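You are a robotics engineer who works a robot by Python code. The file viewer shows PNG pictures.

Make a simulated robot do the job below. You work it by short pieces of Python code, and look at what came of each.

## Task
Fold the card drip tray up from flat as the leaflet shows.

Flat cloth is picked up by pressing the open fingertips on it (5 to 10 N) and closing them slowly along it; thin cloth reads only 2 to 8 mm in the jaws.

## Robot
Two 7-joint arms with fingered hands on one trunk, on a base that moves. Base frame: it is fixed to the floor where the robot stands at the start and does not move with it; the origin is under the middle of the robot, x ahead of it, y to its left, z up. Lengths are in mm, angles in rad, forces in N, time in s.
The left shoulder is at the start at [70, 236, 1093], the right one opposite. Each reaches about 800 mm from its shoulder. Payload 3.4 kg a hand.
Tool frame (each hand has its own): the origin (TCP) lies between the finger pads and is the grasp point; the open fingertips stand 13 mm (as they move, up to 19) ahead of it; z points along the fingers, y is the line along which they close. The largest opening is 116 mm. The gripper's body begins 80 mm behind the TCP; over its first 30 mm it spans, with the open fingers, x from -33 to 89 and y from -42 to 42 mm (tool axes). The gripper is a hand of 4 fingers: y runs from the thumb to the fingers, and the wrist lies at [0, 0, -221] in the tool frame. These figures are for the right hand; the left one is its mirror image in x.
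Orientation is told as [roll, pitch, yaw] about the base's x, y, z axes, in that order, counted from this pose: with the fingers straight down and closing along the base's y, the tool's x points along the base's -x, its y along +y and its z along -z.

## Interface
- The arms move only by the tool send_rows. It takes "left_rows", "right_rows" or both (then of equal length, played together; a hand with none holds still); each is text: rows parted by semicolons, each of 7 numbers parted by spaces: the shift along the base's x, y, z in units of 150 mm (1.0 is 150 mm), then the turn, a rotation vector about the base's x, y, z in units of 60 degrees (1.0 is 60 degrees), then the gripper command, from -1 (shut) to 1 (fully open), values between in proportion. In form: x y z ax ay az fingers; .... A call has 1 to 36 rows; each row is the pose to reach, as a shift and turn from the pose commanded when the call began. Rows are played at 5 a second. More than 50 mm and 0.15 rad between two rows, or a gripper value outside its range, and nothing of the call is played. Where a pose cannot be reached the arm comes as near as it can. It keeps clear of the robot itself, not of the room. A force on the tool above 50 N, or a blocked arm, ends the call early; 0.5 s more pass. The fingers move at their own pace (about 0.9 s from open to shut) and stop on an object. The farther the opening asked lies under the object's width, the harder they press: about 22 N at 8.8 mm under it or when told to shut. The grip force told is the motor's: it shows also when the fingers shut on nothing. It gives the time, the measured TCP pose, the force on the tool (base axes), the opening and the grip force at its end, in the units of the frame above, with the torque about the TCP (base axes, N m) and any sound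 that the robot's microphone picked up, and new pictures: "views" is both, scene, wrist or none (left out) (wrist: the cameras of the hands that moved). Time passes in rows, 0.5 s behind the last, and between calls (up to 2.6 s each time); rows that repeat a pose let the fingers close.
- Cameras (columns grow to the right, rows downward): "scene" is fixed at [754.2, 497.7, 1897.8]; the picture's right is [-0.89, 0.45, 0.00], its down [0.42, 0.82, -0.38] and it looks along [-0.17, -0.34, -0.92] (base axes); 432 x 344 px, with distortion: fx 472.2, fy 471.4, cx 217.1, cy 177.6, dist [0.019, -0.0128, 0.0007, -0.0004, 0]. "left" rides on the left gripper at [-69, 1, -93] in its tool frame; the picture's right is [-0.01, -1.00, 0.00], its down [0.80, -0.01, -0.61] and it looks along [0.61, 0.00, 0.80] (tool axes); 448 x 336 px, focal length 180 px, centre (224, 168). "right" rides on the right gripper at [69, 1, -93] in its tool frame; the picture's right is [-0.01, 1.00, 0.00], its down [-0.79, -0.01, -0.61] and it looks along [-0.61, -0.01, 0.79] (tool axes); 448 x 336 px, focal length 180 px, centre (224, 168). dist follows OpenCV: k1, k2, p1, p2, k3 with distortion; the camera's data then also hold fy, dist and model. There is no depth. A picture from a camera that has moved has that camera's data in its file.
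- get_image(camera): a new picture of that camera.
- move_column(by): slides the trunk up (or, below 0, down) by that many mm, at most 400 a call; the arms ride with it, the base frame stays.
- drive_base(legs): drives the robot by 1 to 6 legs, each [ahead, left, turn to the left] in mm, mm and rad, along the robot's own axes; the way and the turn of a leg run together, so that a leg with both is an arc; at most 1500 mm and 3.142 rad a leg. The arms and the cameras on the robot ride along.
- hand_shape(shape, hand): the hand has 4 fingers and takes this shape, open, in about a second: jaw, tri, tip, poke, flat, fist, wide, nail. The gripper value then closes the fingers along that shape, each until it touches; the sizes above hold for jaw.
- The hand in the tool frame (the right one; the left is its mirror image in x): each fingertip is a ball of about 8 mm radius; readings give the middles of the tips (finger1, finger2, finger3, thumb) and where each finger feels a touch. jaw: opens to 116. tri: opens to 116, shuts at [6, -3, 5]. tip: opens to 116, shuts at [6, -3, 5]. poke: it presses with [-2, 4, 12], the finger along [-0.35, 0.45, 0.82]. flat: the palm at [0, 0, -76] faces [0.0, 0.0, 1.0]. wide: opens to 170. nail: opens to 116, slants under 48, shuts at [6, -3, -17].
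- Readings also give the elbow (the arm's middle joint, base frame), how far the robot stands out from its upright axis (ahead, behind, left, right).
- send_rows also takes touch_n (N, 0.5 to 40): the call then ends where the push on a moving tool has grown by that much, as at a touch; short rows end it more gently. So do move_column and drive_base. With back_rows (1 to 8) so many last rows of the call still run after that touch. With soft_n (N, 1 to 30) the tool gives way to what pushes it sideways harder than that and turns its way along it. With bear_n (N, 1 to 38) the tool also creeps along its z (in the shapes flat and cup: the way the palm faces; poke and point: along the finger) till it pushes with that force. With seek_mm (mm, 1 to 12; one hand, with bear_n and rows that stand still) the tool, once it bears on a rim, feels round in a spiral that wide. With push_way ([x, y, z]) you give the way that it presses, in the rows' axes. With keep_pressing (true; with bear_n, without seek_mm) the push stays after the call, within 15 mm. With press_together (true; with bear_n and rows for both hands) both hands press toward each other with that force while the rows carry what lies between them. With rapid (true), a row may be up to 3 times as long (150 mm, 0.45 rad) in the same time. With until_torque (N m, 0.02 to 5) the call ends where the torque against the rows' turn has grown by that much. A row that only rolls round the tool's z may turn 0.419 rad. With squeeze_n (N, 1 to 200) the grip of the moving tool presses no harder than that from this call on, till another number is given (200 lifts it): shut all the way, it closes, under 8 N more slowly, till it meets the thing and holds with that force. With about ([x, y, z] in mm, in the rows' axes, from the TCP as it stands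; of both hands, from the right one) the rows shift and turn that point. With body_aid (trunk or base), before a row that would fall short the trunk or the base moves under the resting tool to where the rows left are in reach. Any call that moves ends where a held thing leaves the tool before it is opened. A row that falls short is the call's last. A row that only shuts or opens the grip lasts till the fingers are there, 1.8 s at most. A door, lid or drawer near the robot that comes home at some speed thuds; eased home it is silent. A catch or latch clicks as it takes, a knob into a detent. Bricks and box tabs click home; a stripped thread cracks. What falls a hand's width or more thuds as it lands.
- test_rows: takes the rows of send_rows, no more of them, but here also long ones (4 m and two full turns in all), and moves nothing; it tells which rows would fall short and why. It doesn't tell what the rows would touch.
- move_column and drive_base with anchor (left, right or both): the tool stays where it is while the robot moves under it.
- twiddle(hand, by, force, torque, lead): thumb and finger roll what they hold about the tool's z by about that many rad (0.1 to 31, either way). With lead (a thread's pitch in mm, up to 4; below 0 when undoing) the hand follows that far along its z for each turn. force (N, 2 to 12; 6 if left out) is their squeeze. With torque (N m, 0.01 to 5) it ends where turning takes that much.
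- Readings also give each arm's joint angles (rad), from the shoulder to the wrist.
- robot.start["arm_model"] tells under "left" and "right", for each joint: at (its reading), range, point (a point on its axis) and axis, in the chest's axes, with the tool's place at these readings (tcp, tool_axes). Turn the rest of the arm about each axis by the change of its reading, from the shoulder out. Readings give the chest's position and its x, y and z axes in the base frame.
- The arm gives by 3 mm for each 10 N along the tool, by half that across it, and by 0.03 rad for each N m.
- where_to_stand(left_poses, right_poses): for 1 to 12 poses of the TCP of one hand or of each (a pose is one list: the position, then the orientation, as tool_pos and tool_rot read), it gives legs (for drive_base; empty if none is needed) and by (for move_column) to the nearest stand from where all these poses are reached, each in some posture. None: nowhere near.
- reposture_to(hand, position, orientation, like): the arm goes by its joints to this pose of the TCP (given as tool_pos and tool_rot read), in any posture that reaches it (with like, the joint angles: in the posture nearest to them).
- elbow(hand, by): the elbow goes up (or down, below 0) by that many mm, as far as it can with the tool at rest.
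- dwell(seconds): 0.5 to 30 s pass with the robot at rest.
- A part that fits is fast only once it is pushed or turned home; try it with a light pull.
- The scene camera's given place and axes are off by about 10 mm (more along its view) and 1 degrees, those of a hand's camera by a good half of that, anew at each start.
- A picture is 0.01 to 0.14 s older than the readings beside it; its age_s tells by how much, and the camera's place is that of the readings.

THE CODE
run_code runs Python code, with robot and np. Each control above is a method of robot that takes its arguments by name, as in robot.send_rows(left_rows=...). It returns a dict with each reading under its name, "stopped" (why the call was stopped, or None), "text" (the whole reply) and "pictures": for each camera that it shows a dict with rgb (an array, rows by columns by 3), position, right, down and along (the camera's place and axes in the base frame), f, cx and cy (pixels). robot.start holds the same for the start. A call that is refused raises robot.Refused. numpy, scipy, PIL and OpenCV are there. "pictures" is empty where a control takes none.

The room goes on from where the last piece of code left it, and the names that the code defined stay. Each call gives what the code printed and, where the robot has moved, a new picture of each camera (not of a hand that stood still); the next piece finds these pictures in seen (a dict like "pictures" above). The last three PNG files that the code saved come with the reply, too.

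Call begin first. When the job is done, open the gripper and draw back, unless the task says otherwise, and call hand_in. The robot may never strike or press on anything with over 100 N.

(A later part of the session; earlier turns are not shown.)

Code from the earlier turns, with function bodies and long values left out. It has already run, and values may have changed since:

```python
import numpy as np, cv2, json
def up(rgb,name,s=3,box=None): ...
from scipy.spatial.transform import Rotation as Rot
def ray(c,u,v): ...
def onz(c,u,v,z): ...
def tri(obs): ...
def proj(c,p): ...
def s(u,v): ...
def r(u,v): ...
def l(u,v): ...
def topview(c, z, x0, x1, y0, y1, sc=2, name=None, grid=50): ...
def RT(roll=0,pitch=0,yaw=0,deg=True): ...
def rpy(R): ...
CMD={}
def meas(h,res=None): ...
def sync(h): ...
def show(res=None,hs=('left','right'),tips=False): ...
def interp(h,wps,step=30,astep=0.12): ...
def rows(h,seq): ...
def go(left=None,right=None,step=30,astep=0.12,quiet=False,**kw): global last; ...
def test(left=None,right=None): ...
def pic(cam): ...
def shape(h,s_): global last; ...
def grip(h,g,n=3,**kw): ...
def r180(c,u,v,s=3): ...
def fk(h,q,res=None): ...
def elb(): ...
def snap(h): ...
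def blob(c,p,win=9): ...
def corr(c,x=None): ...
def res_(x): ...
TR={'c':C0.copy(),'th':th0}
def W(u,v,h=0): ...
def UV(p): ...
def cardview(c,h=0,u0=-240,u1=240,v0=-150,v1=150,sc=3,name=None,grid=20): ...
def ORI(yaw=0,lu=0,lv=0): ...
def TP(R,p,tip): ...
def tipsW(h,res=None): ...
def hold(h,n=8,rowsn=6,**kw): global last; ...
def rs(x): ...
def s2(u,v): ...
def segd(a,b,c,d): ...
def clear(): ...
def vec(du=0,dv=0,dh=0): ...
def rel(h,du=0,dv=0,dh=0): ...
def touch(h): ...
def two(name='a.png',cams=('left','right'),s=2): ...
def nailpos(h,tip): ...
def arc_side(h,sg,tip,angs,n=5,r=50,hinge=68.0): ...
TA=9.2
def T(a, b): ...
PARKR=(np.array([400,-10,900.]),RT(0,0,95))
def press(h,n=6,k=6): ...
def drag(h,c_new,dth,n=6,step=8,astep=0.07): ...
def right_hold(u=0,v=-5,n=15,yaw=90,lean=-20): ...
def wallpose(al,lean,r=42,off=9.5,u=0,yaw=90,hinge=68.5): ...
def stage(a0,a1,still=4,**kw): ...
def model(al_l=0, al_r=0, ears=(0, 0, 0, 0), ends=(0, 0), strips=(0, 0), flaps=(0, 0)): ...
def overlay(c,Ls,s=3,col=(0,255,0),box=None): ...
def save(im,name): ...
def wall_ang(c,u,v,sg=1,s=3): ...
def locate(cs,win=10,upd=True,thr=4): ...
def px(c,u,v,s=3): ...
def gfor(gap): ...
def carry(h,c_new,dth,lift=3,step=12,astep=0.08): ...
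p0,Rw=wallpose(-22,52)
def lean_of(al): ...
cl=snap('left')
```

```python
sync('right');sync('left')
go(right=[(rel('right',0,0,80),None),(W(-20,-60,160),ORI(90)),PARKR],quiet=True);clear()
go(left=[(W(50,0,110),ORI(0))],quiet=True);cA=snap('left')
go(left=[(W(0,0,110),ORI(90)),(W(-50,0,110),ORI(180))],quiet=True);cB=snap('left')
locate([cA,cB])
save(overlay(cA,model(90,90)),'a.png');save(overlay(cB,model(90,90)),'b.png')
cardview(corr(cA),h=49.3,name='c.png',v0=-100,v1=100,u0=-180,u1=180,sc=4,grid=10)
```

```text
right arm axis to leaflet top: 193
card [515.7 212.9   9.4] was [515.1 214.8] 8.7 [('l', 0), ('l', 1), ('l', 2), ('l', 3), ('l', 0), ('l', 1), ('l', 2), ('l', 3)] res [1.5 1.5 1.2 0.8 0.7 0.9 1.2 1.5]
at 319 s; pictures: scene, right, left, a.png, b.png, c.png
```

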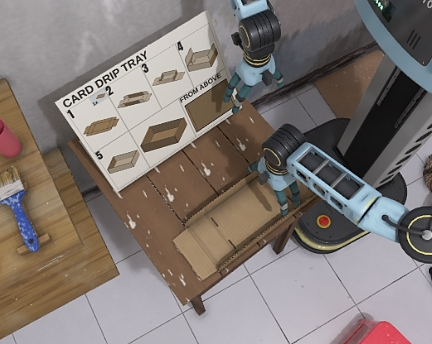

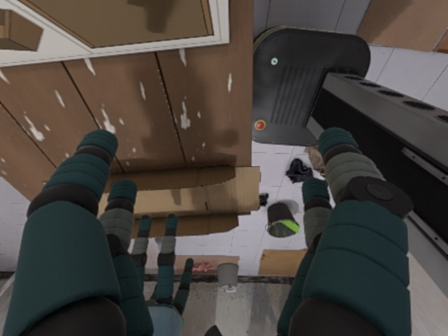

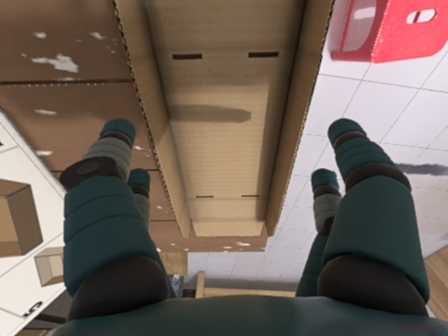

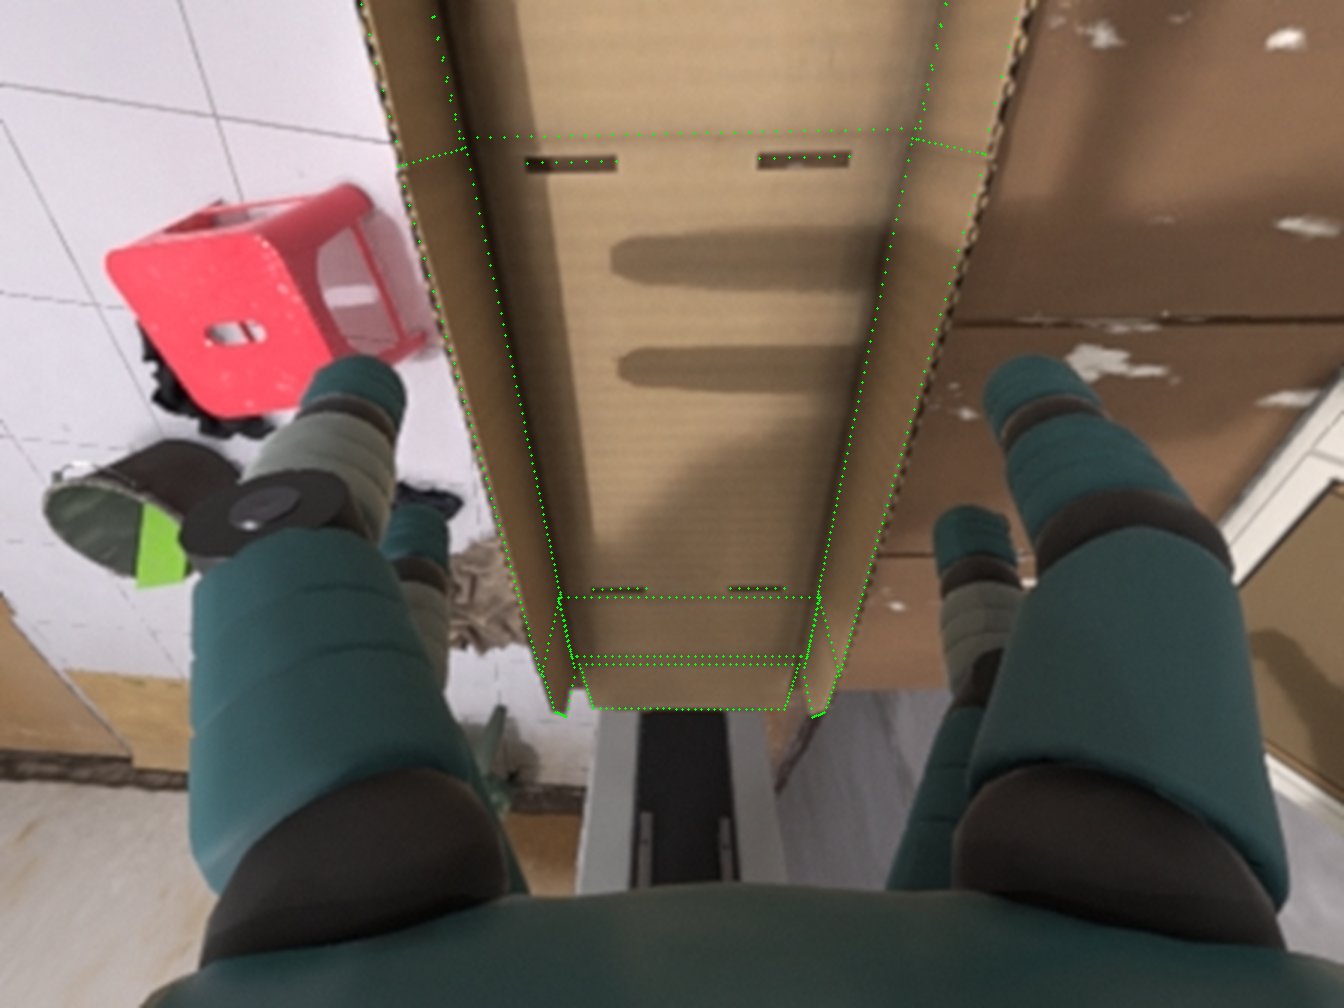

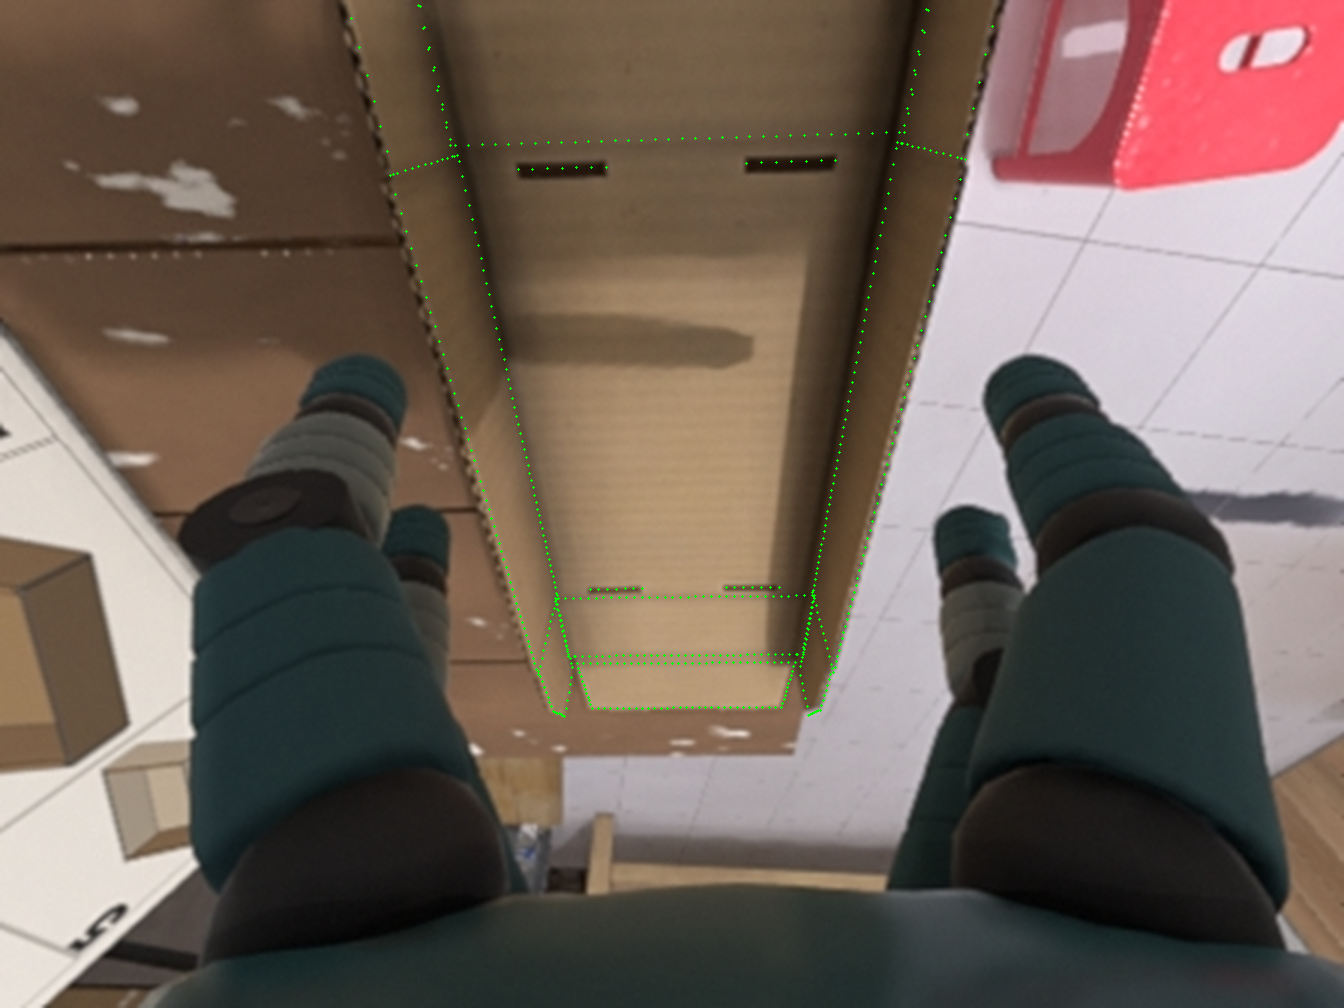

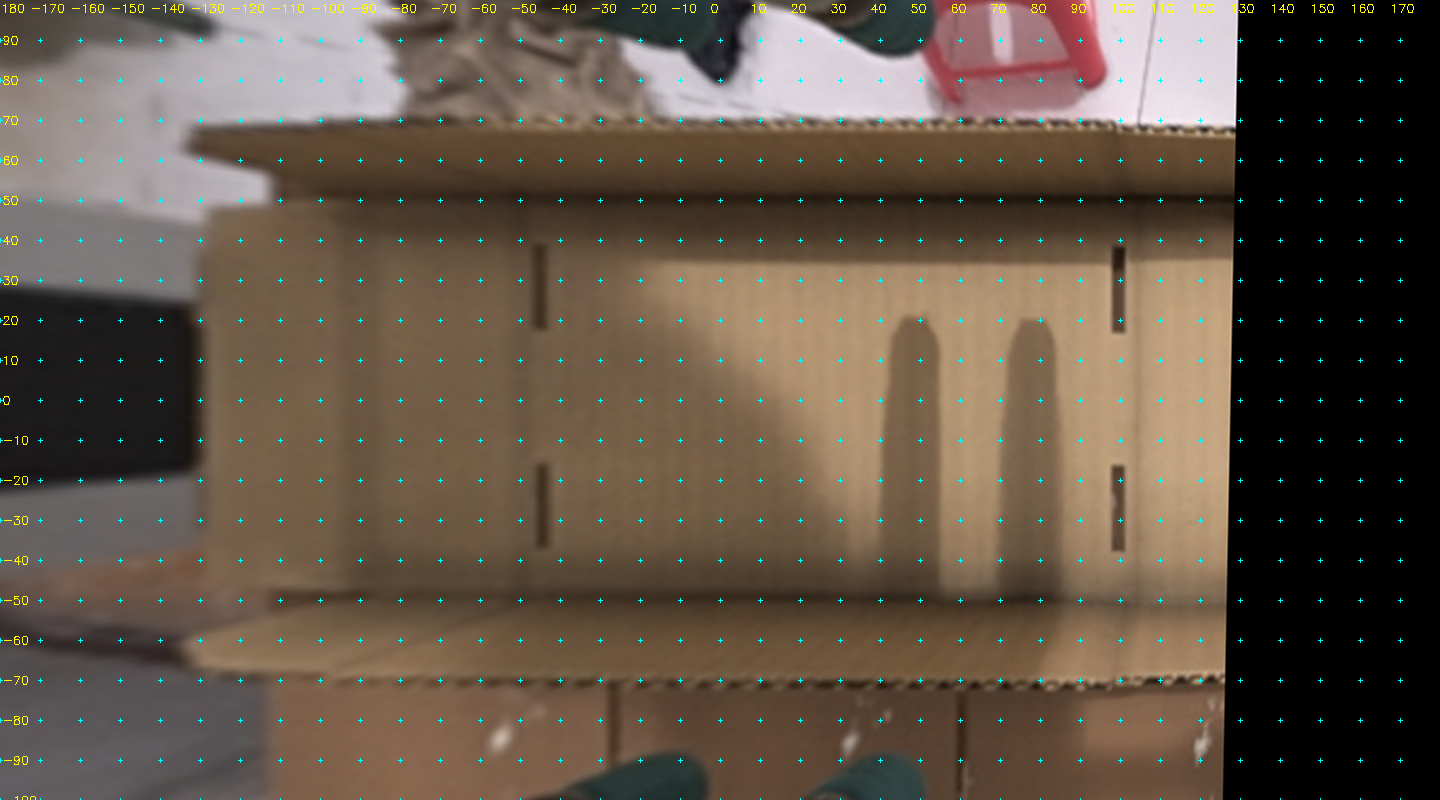

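```python
last=robot.move_column(by=-30);sync('left');sync('right');clear()
def pinch_wall(v,yaw,u=0,h=37,hand='left'):
    go(**{hand:[(W(u,v,100),ORI(yaw),gfor(40))]},quiet=True);sync(hand)
    go(**{hand:[(W(u,v,h),ORI(yaw))]},step=15,quiet=True)
    go(**{hand:[(None,None,-1,5),(None,None,-1,2)]},squeeze_n=12);touch(hand)
def let_go(hand='left',up_=65):
    go(**{hand:[(None,None,gfor(40),4),(None,None,None,1),(rel(hand,0,0,up_),None)]},quiet=True);sync(hand)
go(left=[(W(0,30,120),ORI(90))],quiet=True)
pinch_wall(69,0)
carry('left',T(-30,103),TA+90-TR['th'])
let_go()
go(left=[(W(55,0,110),ORI(0),1)],quiet=True);sync('left')
cA=snap('left');locate([cA,snap('scene')]);save(overlay(cA,model(89,88)),'a.png')
```

```text
right arm axis to leaflet top: 185
t 331.1 stopped: None []
  left [502.2, 282.2, 758.3] [0.  0.  9.7] F [-0.4, 1.2, -0.2] gap 8.4 grip 11.8 q [1.2, 0.65, -1.88, 1.63, -1.94, 1.08, -0.27]
touch [[-18.0, -1.0, 1.8], [19.5, 1.7, 3.0], [17.3, -2.6, 3.4], [-19.3, -3.2, 3.1]] mean [0.0, 0.08, 0.05]
t 335.8 stopped: None []
  left [436.0, 176.2, 760.4] [ 0.1 -0.1 99.4] F [0.6, 1.4, 6.6] gap 8.4 grip 11.8 q [0.97, 0.44, -1.68, 1.72, -2.18, 1.32, 1.55]
predicted {'c': array([505.3, 189.4, 721. ]), 'th': np.float64(99.1092169040663)}
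card [507.2 184.9  96.5] was [505.3 189.4] 99.1 [('l', 0), ('l', 1), ('l', 2), ('l', 3), ('s', 0), ('s', 1), ('s', 2), ('s', 3)] res [1.5 0.3 0.8 0.6 0.4 0.6 0.6 1. ]
at 341 s; pictures: scene, right, left, a.png
```

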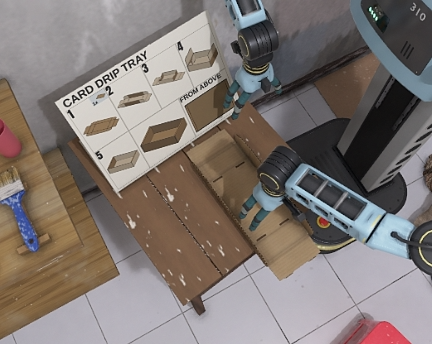

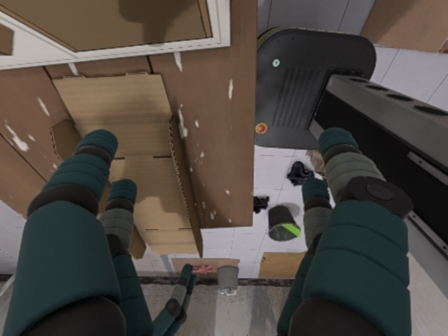

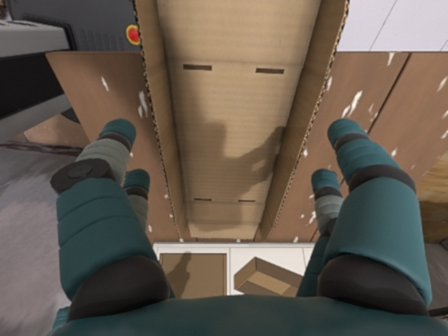

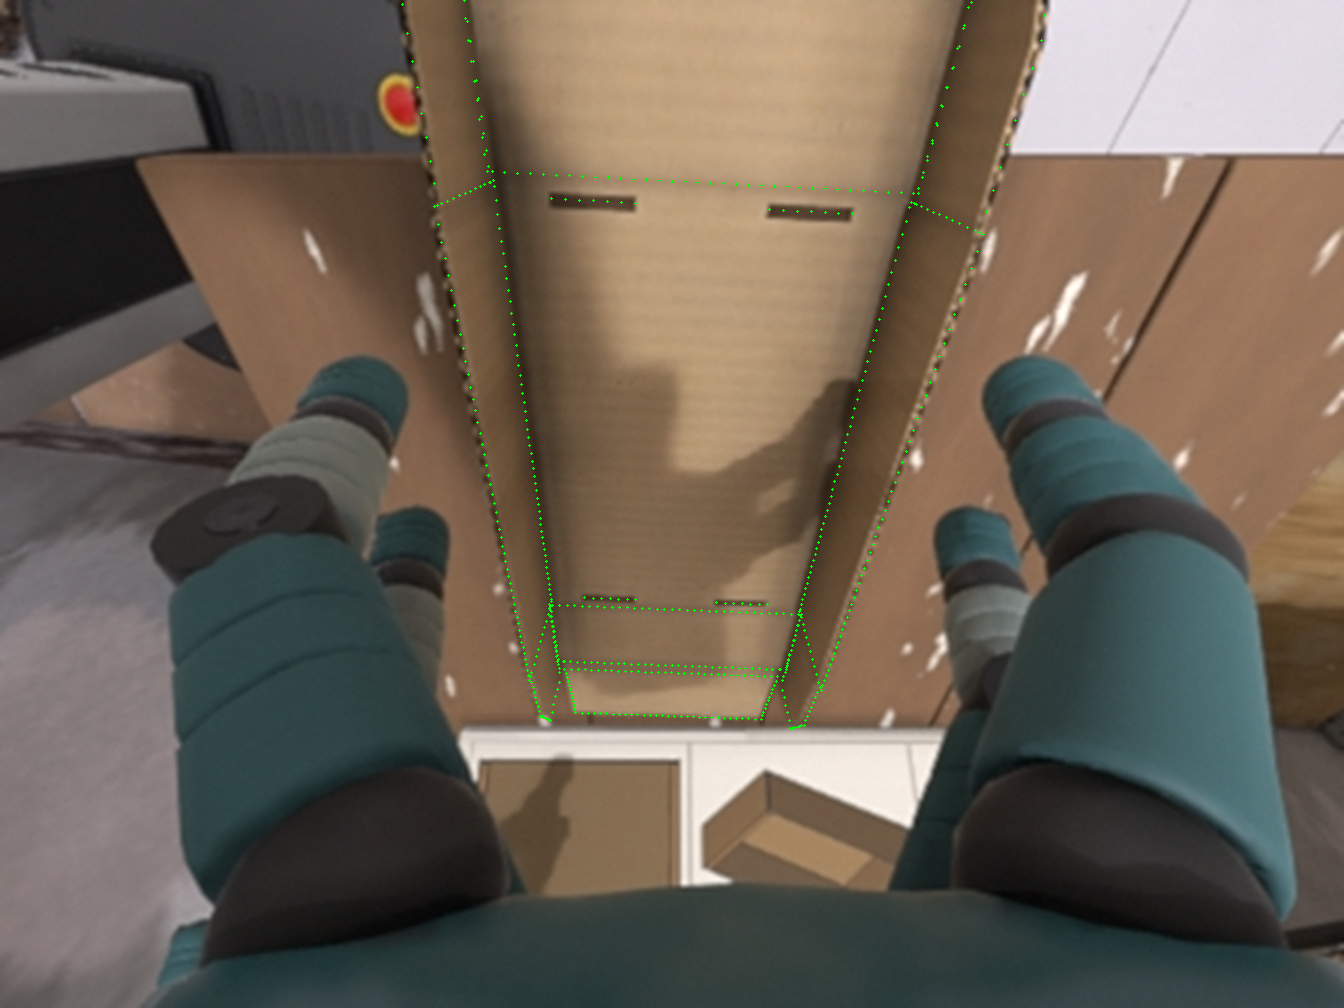

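```python
print(last['left_fingertips'])
def hold_end(u=-10,n=14,gap=40,lean=-20):
    sync('right')
    Rh=ORI(0,lean,0);ph=TP(Rh,W(u,0,6),[19,0,5])
    go(right=[(ph+[0,0,100],Rh,gfor(gap)),(ph+[0,0,3],Rh)],quiet=True);hold('right',n,8);clear()
go(left=[(W(190,0,110),ORI(0,25,0))],quiet=True);sync('left')
shape('left','wide');grip('left',1,5)
hold_end()
def gw(y): return float(np.clip((2*(y-8))/85.-1,-1,1))
def zw(y): return np.interp(y,[0,60,67.5,80.5,93],[4.7,4.7,3.8,-4,-12])
def earpose(b,r=40,off=8.5,h=33,lean=25):
    b=np.radians(b);u=100+r*np.cos(b)+off*np.sin(b);v=69-r*np.sin(b)+off*np.cos(b)
    R=ORI(0,lean,0);return TP(R,W(u,0,h),[19,0,zw(v)]),R,gw(v)
p,R,g=earpose(-20)
go(left=[(p+[0,0,60],R,1),(p,R,1)],step=15);print(tipsW('left'))
cs=two('a.png')
```

```text
[[-19.8, 65.1, 3.7], [19.5, 66.0, 4.5], [18.6, -65.9, 3.8], [-18.9, -64.9, 4.0]]
wide [[-19.4, 93.1, -12.8], [19.1, 92.8, -13.1], [19.0, -92.0, -12.1], [-19.3, -92.1, -10.9]] 167.2
left 1 [[-19.4, 93.1, -12.8], [19.6, 92.1, -11.5], [19.0, -92.0, -12.1], [-19.5, -93.3, -12.6]] gap 166.5 grip 0.0
t 350.8 stopped: None []
  right [507.6, 191.9, 741.6] [  0.1 -19.6  96.3] F [-1.6, -1.7, 17.0] gap 38.8 grip 0.1 q [1.15, 0.12, -1.92, 1.16, -1.6, 0.76, 0.92]
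[[ -9.1  26.6   9.5]
 [ 25.3  27.4  22.8]
 [ 26.1 -29.7  22.9]
 [ -8.6 -29.8   9.6]]
right arm axis to leaflet top: 157
t 354.1 stopped: None []
  left [488.7, 334.8, 734.4] [-0.1 25.3 96.4] F [0.1, 0.0, 0.4] gap 166.5 grip 0.0 q [0.77, 0.98, -1.47, 1.58, -1.64, 0.74, 0.56]
[[174.2  94.4  16.5]
 [138.3  93.5  32. ]
 [139.  -90.6  32.6]
 [174.  -92.   16.6]]
at 354 s; pictures: scene, right, left, a.png
```

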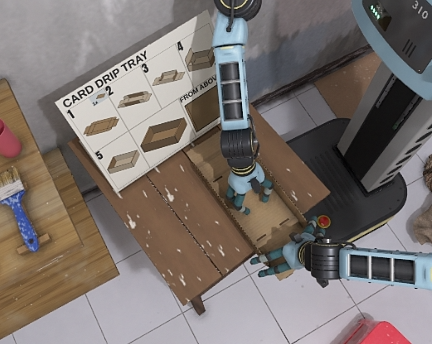

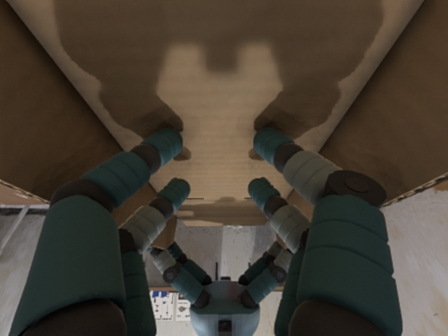

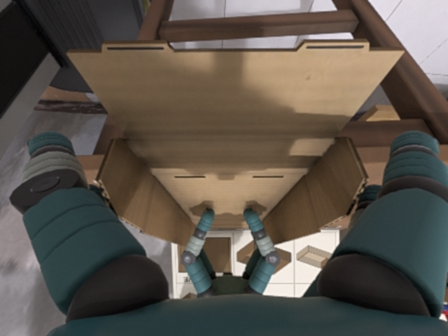

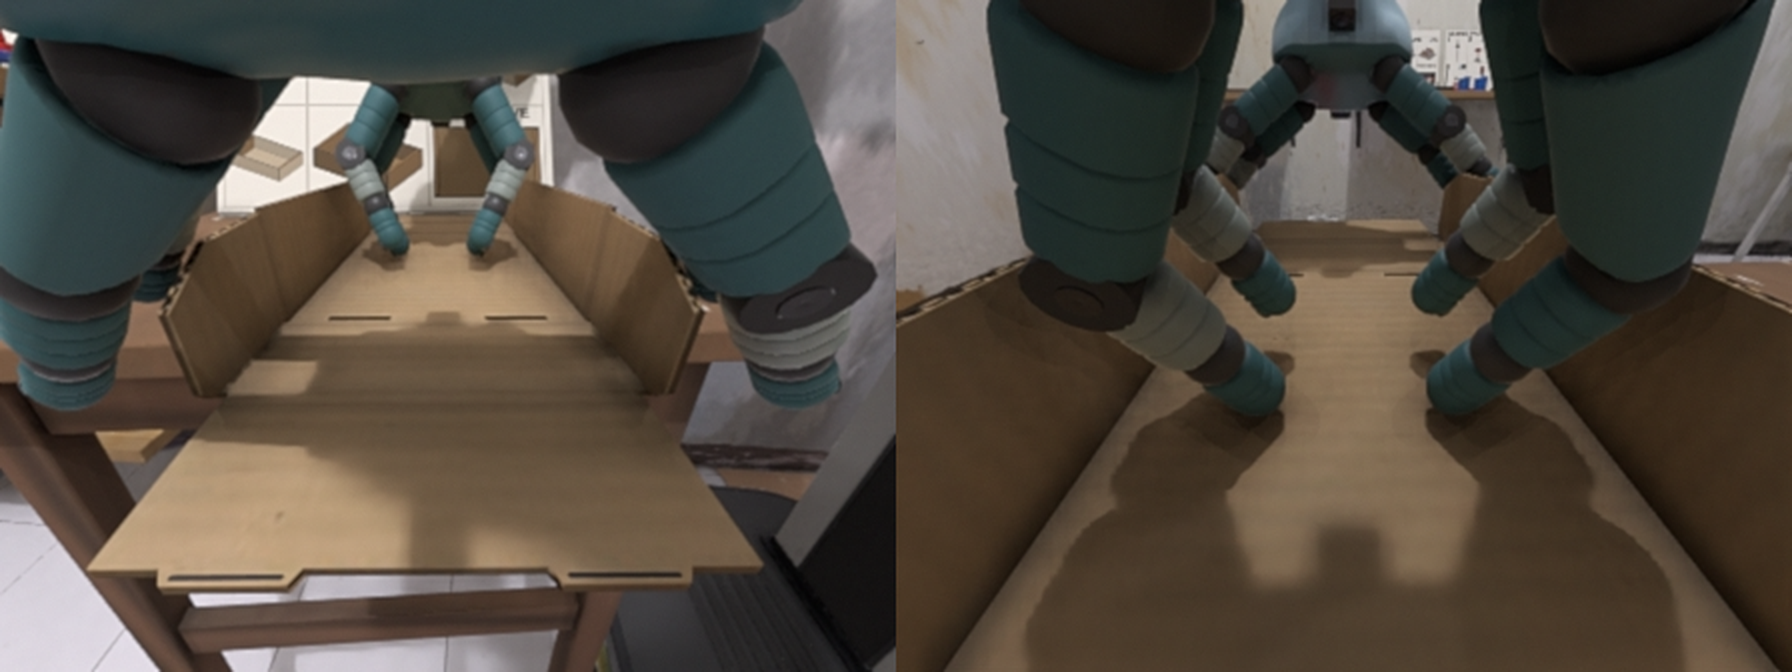

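```python
sync('left')
def ear_stage(b0,b1,still=3):
    n=int(abs(b1-b0)/4)
    go(left=[earpose(b) for b in np.linspace(b0,b1,n+1)[1:]]+[(None,None,None,still)],quiet=True,squeeze_n=200)
    print(b1,'F',last.get('left_mean force'),'grip',last['left_grip_force'],last['stopped'],last.get('left_touch'));print('  ',tipsW('left')[1:3].ravel())
ear_stage(-20,45);cs=two('a.png')
ear_stage(45,90);ear_stage(90,122);cs=two('b.png')
```

```text
45 F [0.16, 0.49, 0.04] grip 0.1 None [None, [23.4, 46.5, 5.3], [22.7, -44.6, 6.2], None]
   [132.7  50.8  32.8 134.  -52.4  33.7]
90 F [-0.53, 1.24, 0.0] grip 0.1 None [None, [22.9, 40.2, 14.6], [23.0, -36.8, 14.9], None]
   [107.8  35.   31.1 108.2 -35.8  32. ]
122 F [-0.1, 1.52, -0.13] grip 0.0 None [None, [23.2, 34.7, 12.9], [23.2, -33.8, 10.8], None]
   [ 83.8  30.1  33.2  85.  -31.3  34. ]
at 368 s; pictures: scene, left, a.png, b.png
```

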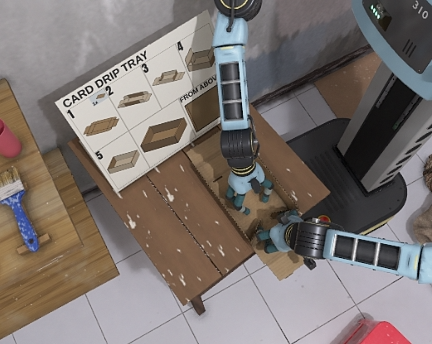

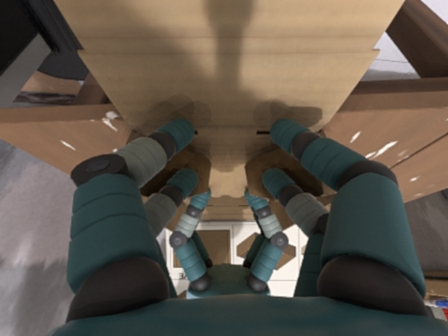

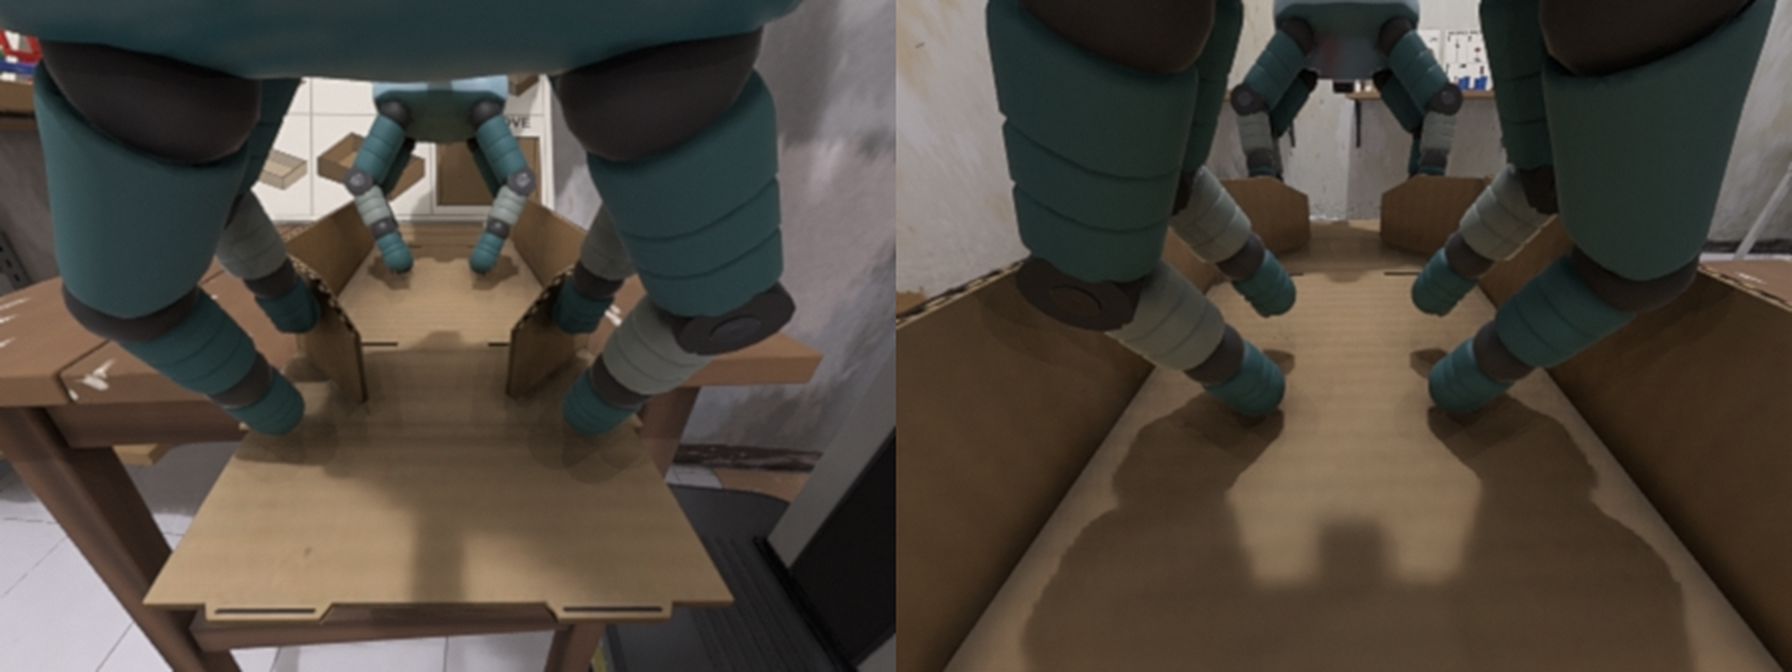

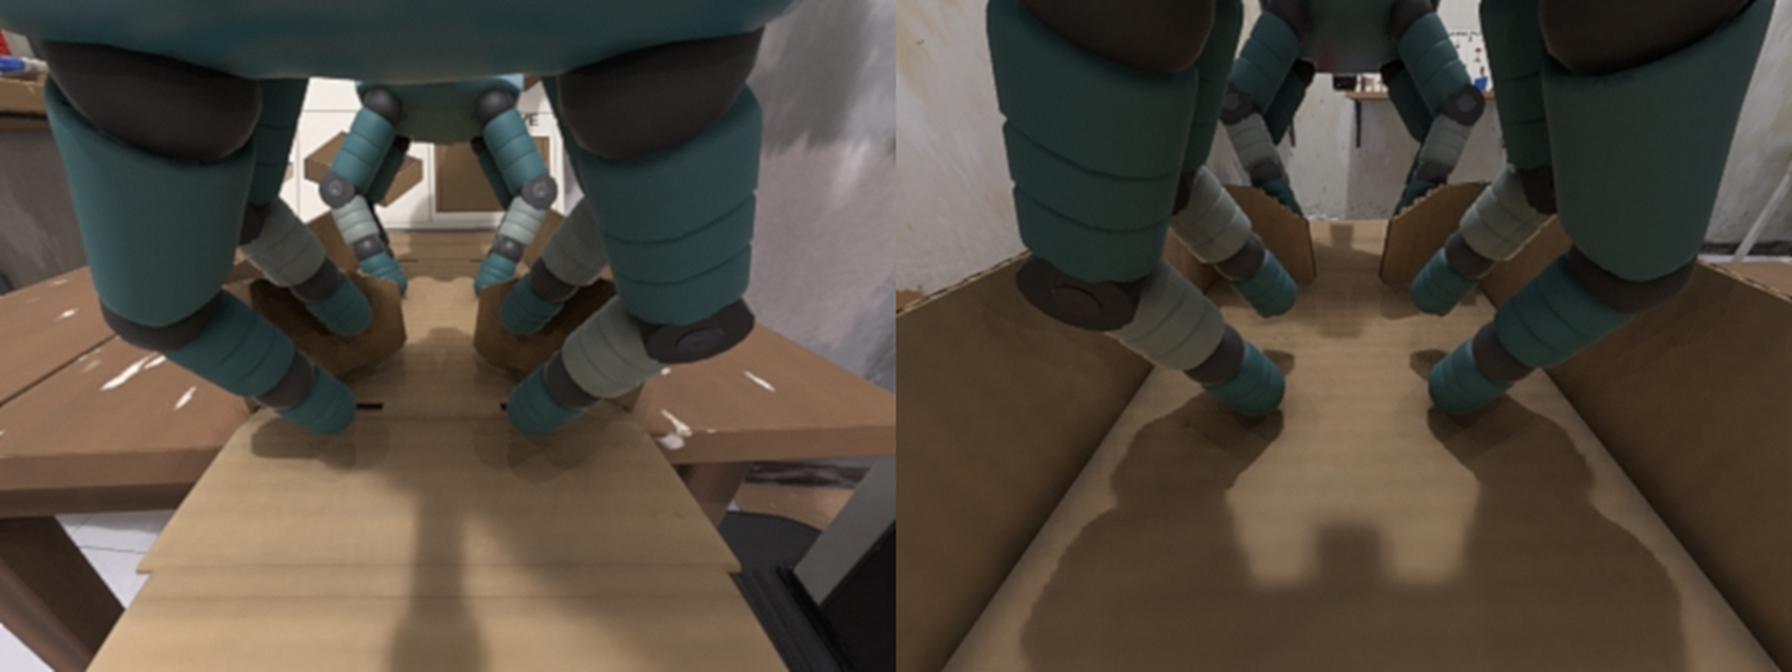

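```python
p,R,g=earpose(122)
go(left=[(p+vec(60,0,0),R,g),(p+vec(70,0,50),R,g),(W(85,0,120),ORI(0,10,0),1)],step=12,quiet=True);sync('left')
cA=snap('left');locate([cA]);save(overlay(cA,model(89,88,ears=(0,90,0,90))),'a.png')
cardview(corr(cA),h=45,name='b.png',v0=-100,v1=100,u0=-60,u1=180,sc=4,grid=10)
```

```text
card [507.2 184.6  96.2] was [507.2 184.9] 96.5 [('l', 0), ('l', 1)] res [4. 4.]
at 372 s; pictures: scene, left, a.png, b.png
```

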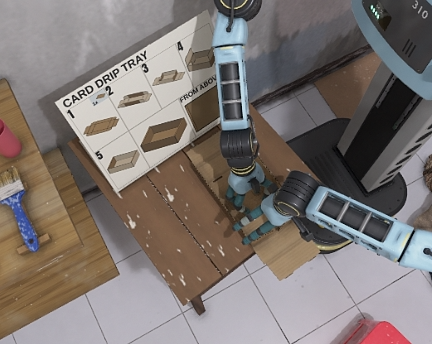

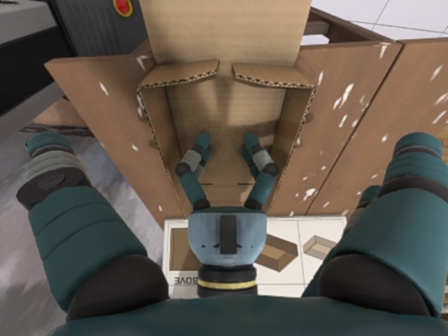

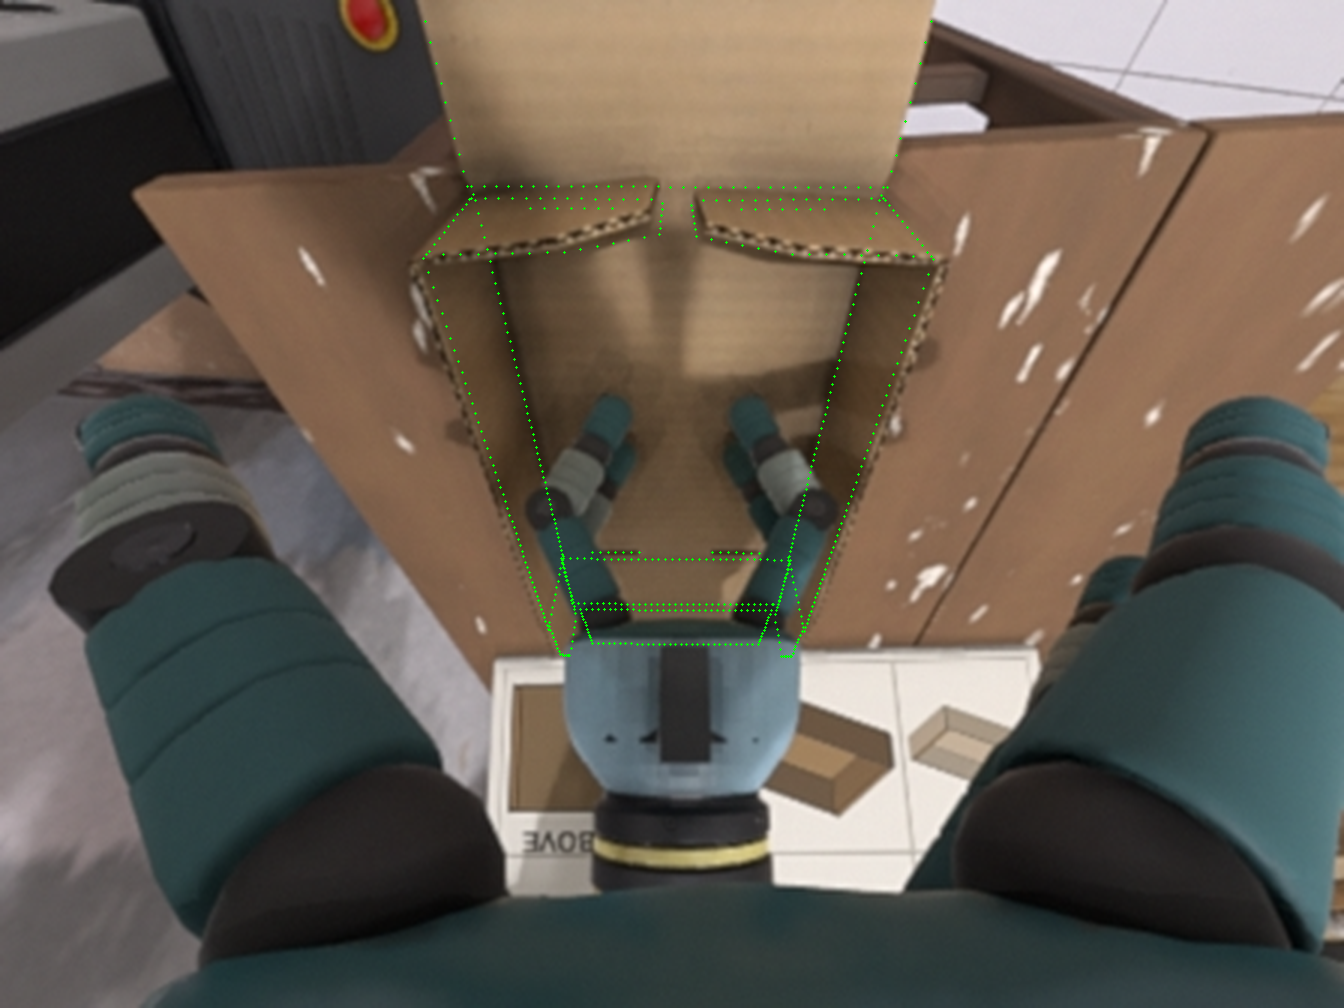

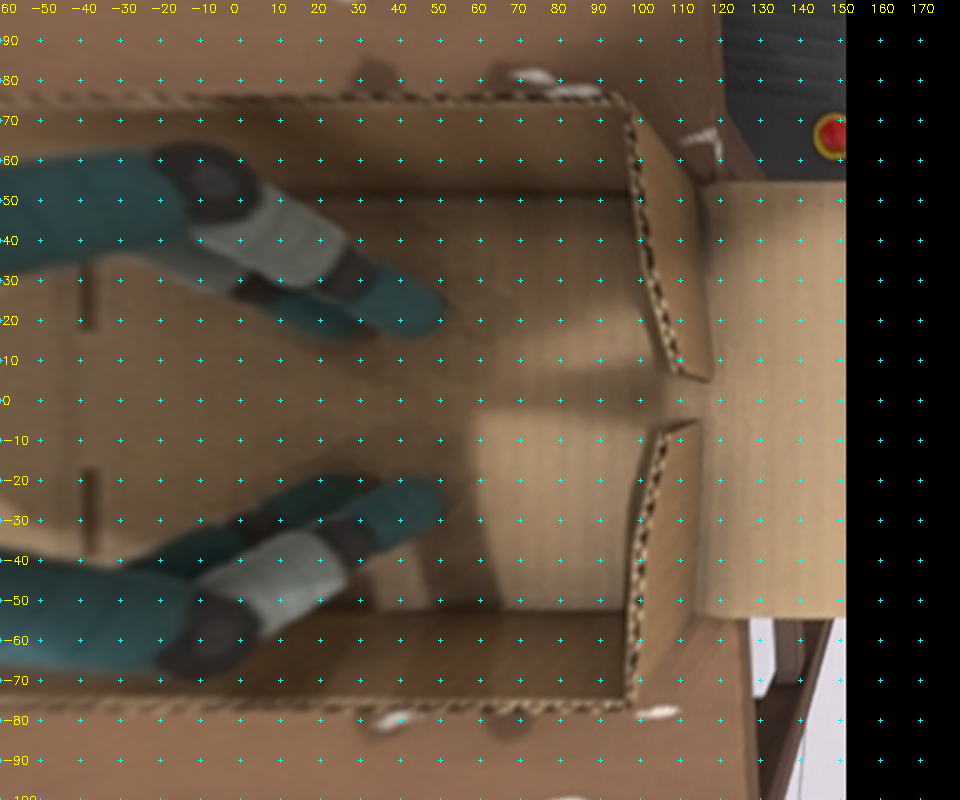

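```python
TR['c']=np.array([507.2,184.9,721.]);TR['th']=96.4
sync('right');go(right=[(rel('right',0,0,90),None),(W(-70,30,170),ORI(0)),PARKR],quiet=True);clear()
sync('left');go(left=[(W(40,0,110),ORI(0))],quiet=True)
cA=snap('left');locate([cA]);i1=cardview(corr(cA),h=49.3,v0=-100,v1=100,u0=-100,u1=140,sc=4,grid=10)
last=robot.dwell(seconds=30)
cA2=snap('left');i2=cardview(corr(cA2),h=49.3,v0=-100,v1=100,u0=-100,u1=140,sc=4,grid=10)
save(np.hstack([i1,i2]),'a.png')
```

```text
right arm axis to leaflet top: 193
card [506.2 184.   96.8] was [507.2 184.9] 96.4 [('l', 0), ('l', 1)] res [0.8 0.8]
at 407 s; pictures: scene, right, left, a.png
```

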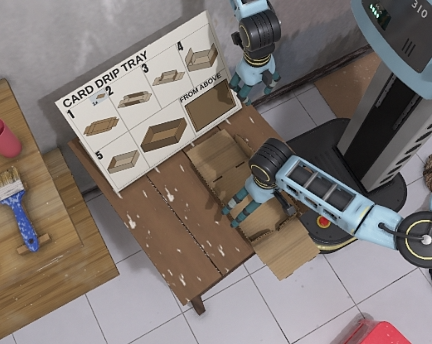

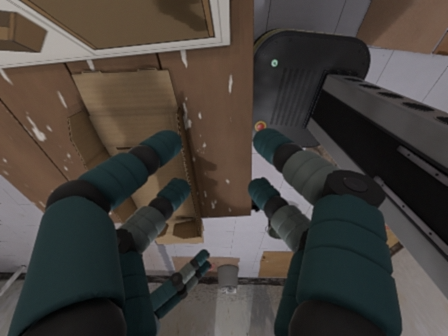

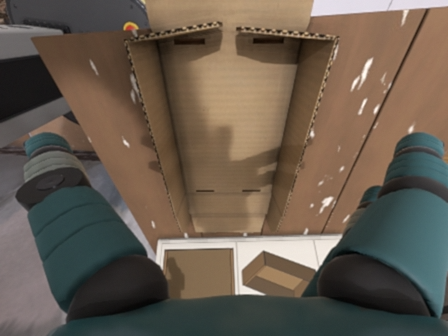

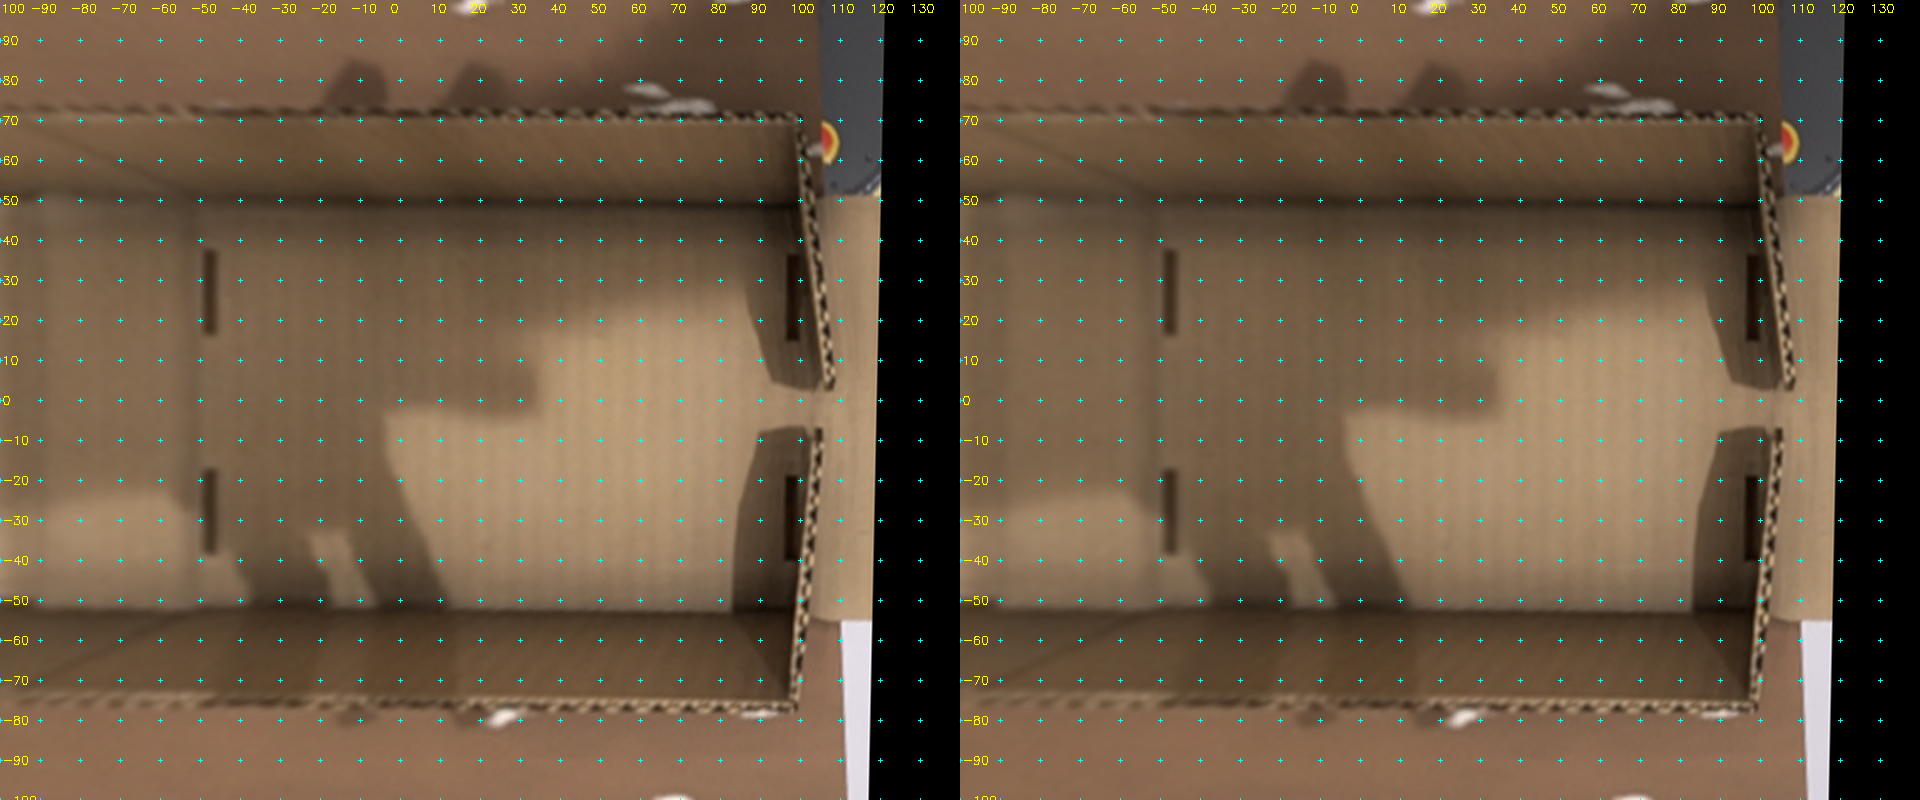

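```python
TR['c']=np.array([507.2,184.5,721.]);TR['th']=96.3
def squeeze_walls(u=0,y=73.5,h=40):
    sync('left');R=ORI(0)
    go(left=[(TP(R,W(u,0,h+50),[0,0,zw(93)]),R,1),(TP(R,W(u,0,h),[0,0,zw(93)]),R,1)],step=15,quiet=True)
    go(left=[(TP(R,W(u,0,h),[0,0,zw(yy)]),R,gw(yy)) for yy in np.linspace(93,y,8)]+[(None,None,None,4)],squeeze_n=10);touch('left');print(tipsW('left'))
    go(left=[(TP(R,W(u,0,h),[0,0,zw(yy)]),R,gw(yy)) for yy in np.linspace(y,93,6)]+[(None,None,None,2),(TP(R,W(u,0,h+50),[0,0,zw(93)]),R,1),(W(40,0,110),R,1)],quiet=True);sync('left')
squeeze_walls()
cA=snap('left');locate([cA]);cardview(corr(cA),h=49.3,v0=-100,v1=100,u0=-100,u1=140,sc=4,grid=10,name='a.png')
```

```text
t 410.2 stopped: stopped in row 6 (left hand): the held thing left the tool; the commanded pose is now the measured one []
  left [504.5, 183.9, 755.2] [ 0.3  0.  96.1] F [0.1, 0.0, 2.0] gap 157.5 grip 4.7 q [0.98, 0.36, -1.6, 1.42, -2.1, 1.27, 1.26]
touch [[-18.4, 70.0, -14.2], [18.8, 69.8, -13.9], [19.0, -71.2, -14.8], None] mean None
[[ 19.7  86.9  40.3]
 [-19.   87.1  40.2]
 [-19.5 -81.8  40. ]
 [ 18.6 -81.2  39.6]]
card [505.6 184.1  96.6] was [507.2 184.5] 96.3 [('l', 0), ('l', 1)] res [1.7 1.7]
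at 413 s; pictures: scene, a.png
```

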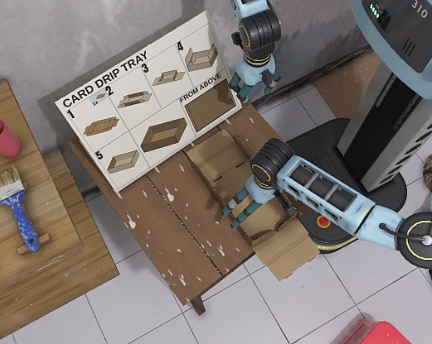

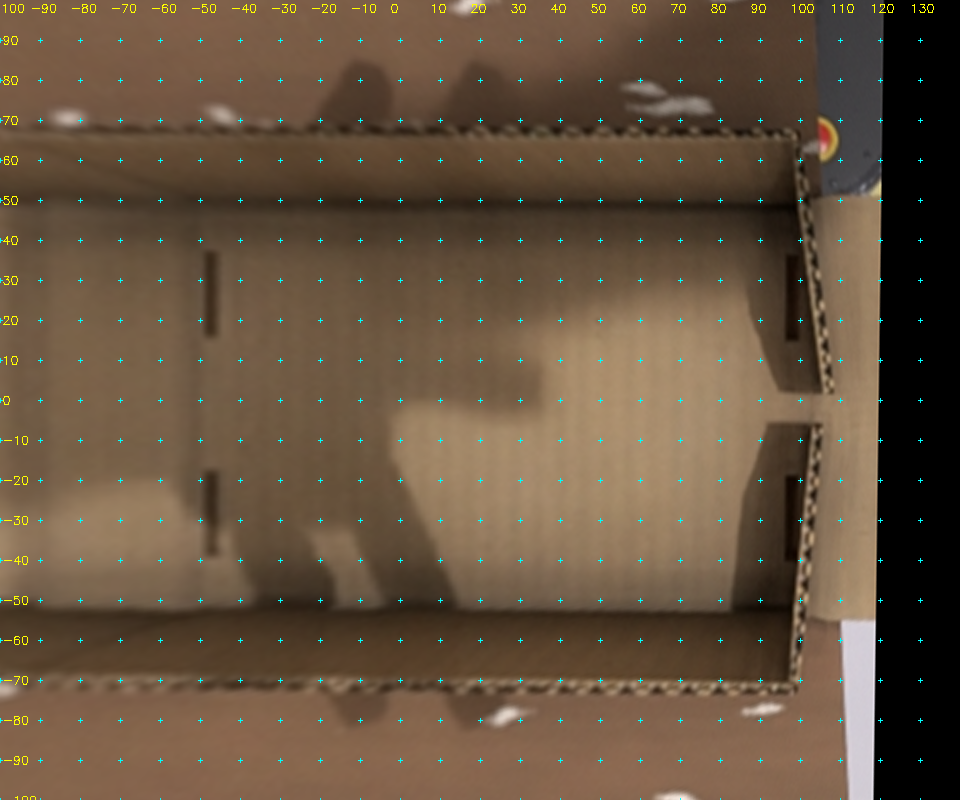

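```python
def carry(h,legs,lift=14,step=12,astep=0.08):
    sync(h);p,R=CMD[h];c0=TR['c'].copy();c=c0.copy();a0=0
    wp=[(p+[0,0,lift],R,None,3)]
    for c_new,a1 in legs:
        c_new=np.array([c_new[0],c_new[1],c0[2]])
        N=int(max(np.linalg.norm(c_new-c)/step,abs(np.radians(a1-a0))/astep,2))+1
        for i in range(1,N+1):
            t=i/N;Rz=Rot.from_euler('z',a0+(a1-a0)*t,degrees=True).as_matrix()
            wp.append((c+(c_new-c)*t+Rz@(p-c0)+[0,0,lift],Rz@R))
        c=c_new;a0=a1
    wp.append((wp[-1][0]-[0,0,lift-0.5],wp[-1][1],None,4))
    go(**{h:wp})
    p2,R2=meas(h);d=Rot.from_matrix(R2@R.T).as_euler('xyz',degrees=True)[2]
    d+=360*round((a0-d)/360)
    Rz=Rot.from_euler('z',d,degrees=True).as_matrix()
    cn=p2+Rz@(c0-p);TR['c']=np.array([cn[0],cn[1],721.]);TR['th']+=d;print('predicted',TR)
TR['c']=np.array([507.2,184.5,721.]);TR['th']=96.0
shape('left','jaw');grip('left',1,5)
pinch_wall(68.5,0)
d=TA+90-180-TR['th']
if last['left_finger_gap']<12:
    carry('left',[(T(-30,88),0),(T(-30,88),d),(T(-30,103),d)]);TR['th']+=180
    print(last['left_finger_gap'],last.get('left_touch'))
```

```text
jaw [[-19.4, 68.1, 3.5], [19.7, 67.1, 3.9], [19.0, -68.3, 3.6], [-18.8, -67.6, 4.4]] 114.6
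left 1 [[-18.7, 66.7, 3.5], [19.4, 66.0, 4.2], [18.8, -66.5, 5.3], [-18.6, -65.8, 3.0]] gap 114.5 grip 0.1
t 421.3 stopped: None []
  left [441.1, 178.9, 759.5] [ 0.2  0.1 96.2] F [0.5, -0.4, 0.2] gap 9.1 grip 11.8 q [0.92, 0.44, -1.64, 1.68, -2.21, 1.32, 1.46]
touch [[-19.3, 0.6, 2.1], [18.8, 0.9, 1.8], [19.4, -1.5, 2.9], [-19.4, -3.0, 1.6]] mean [-0.01, 0.0, 0.07]
t 432.6 stopped: None []
  left [569.2, 199.9, 758.1] [ -0.1  -0.2 -80.6] F [-0.2, 0.0, 0.3] gap 8.5 grip 11.8 q [1.21, 0.26, -1.87, 1.14, -1.76, 1.08, -1.99]
predicted {'c': array([503.5, 190.6, 721. ]), 'th': np.float64(-80.75886869166192)}
8.5 [[-18.1, -0.4, 1.5], [18.4, 1.0, 1.7], [18.3, -2.7, 2.0], [-18.9, -3.3, 2.5]]
at 433 s; pictures: scene, left
```

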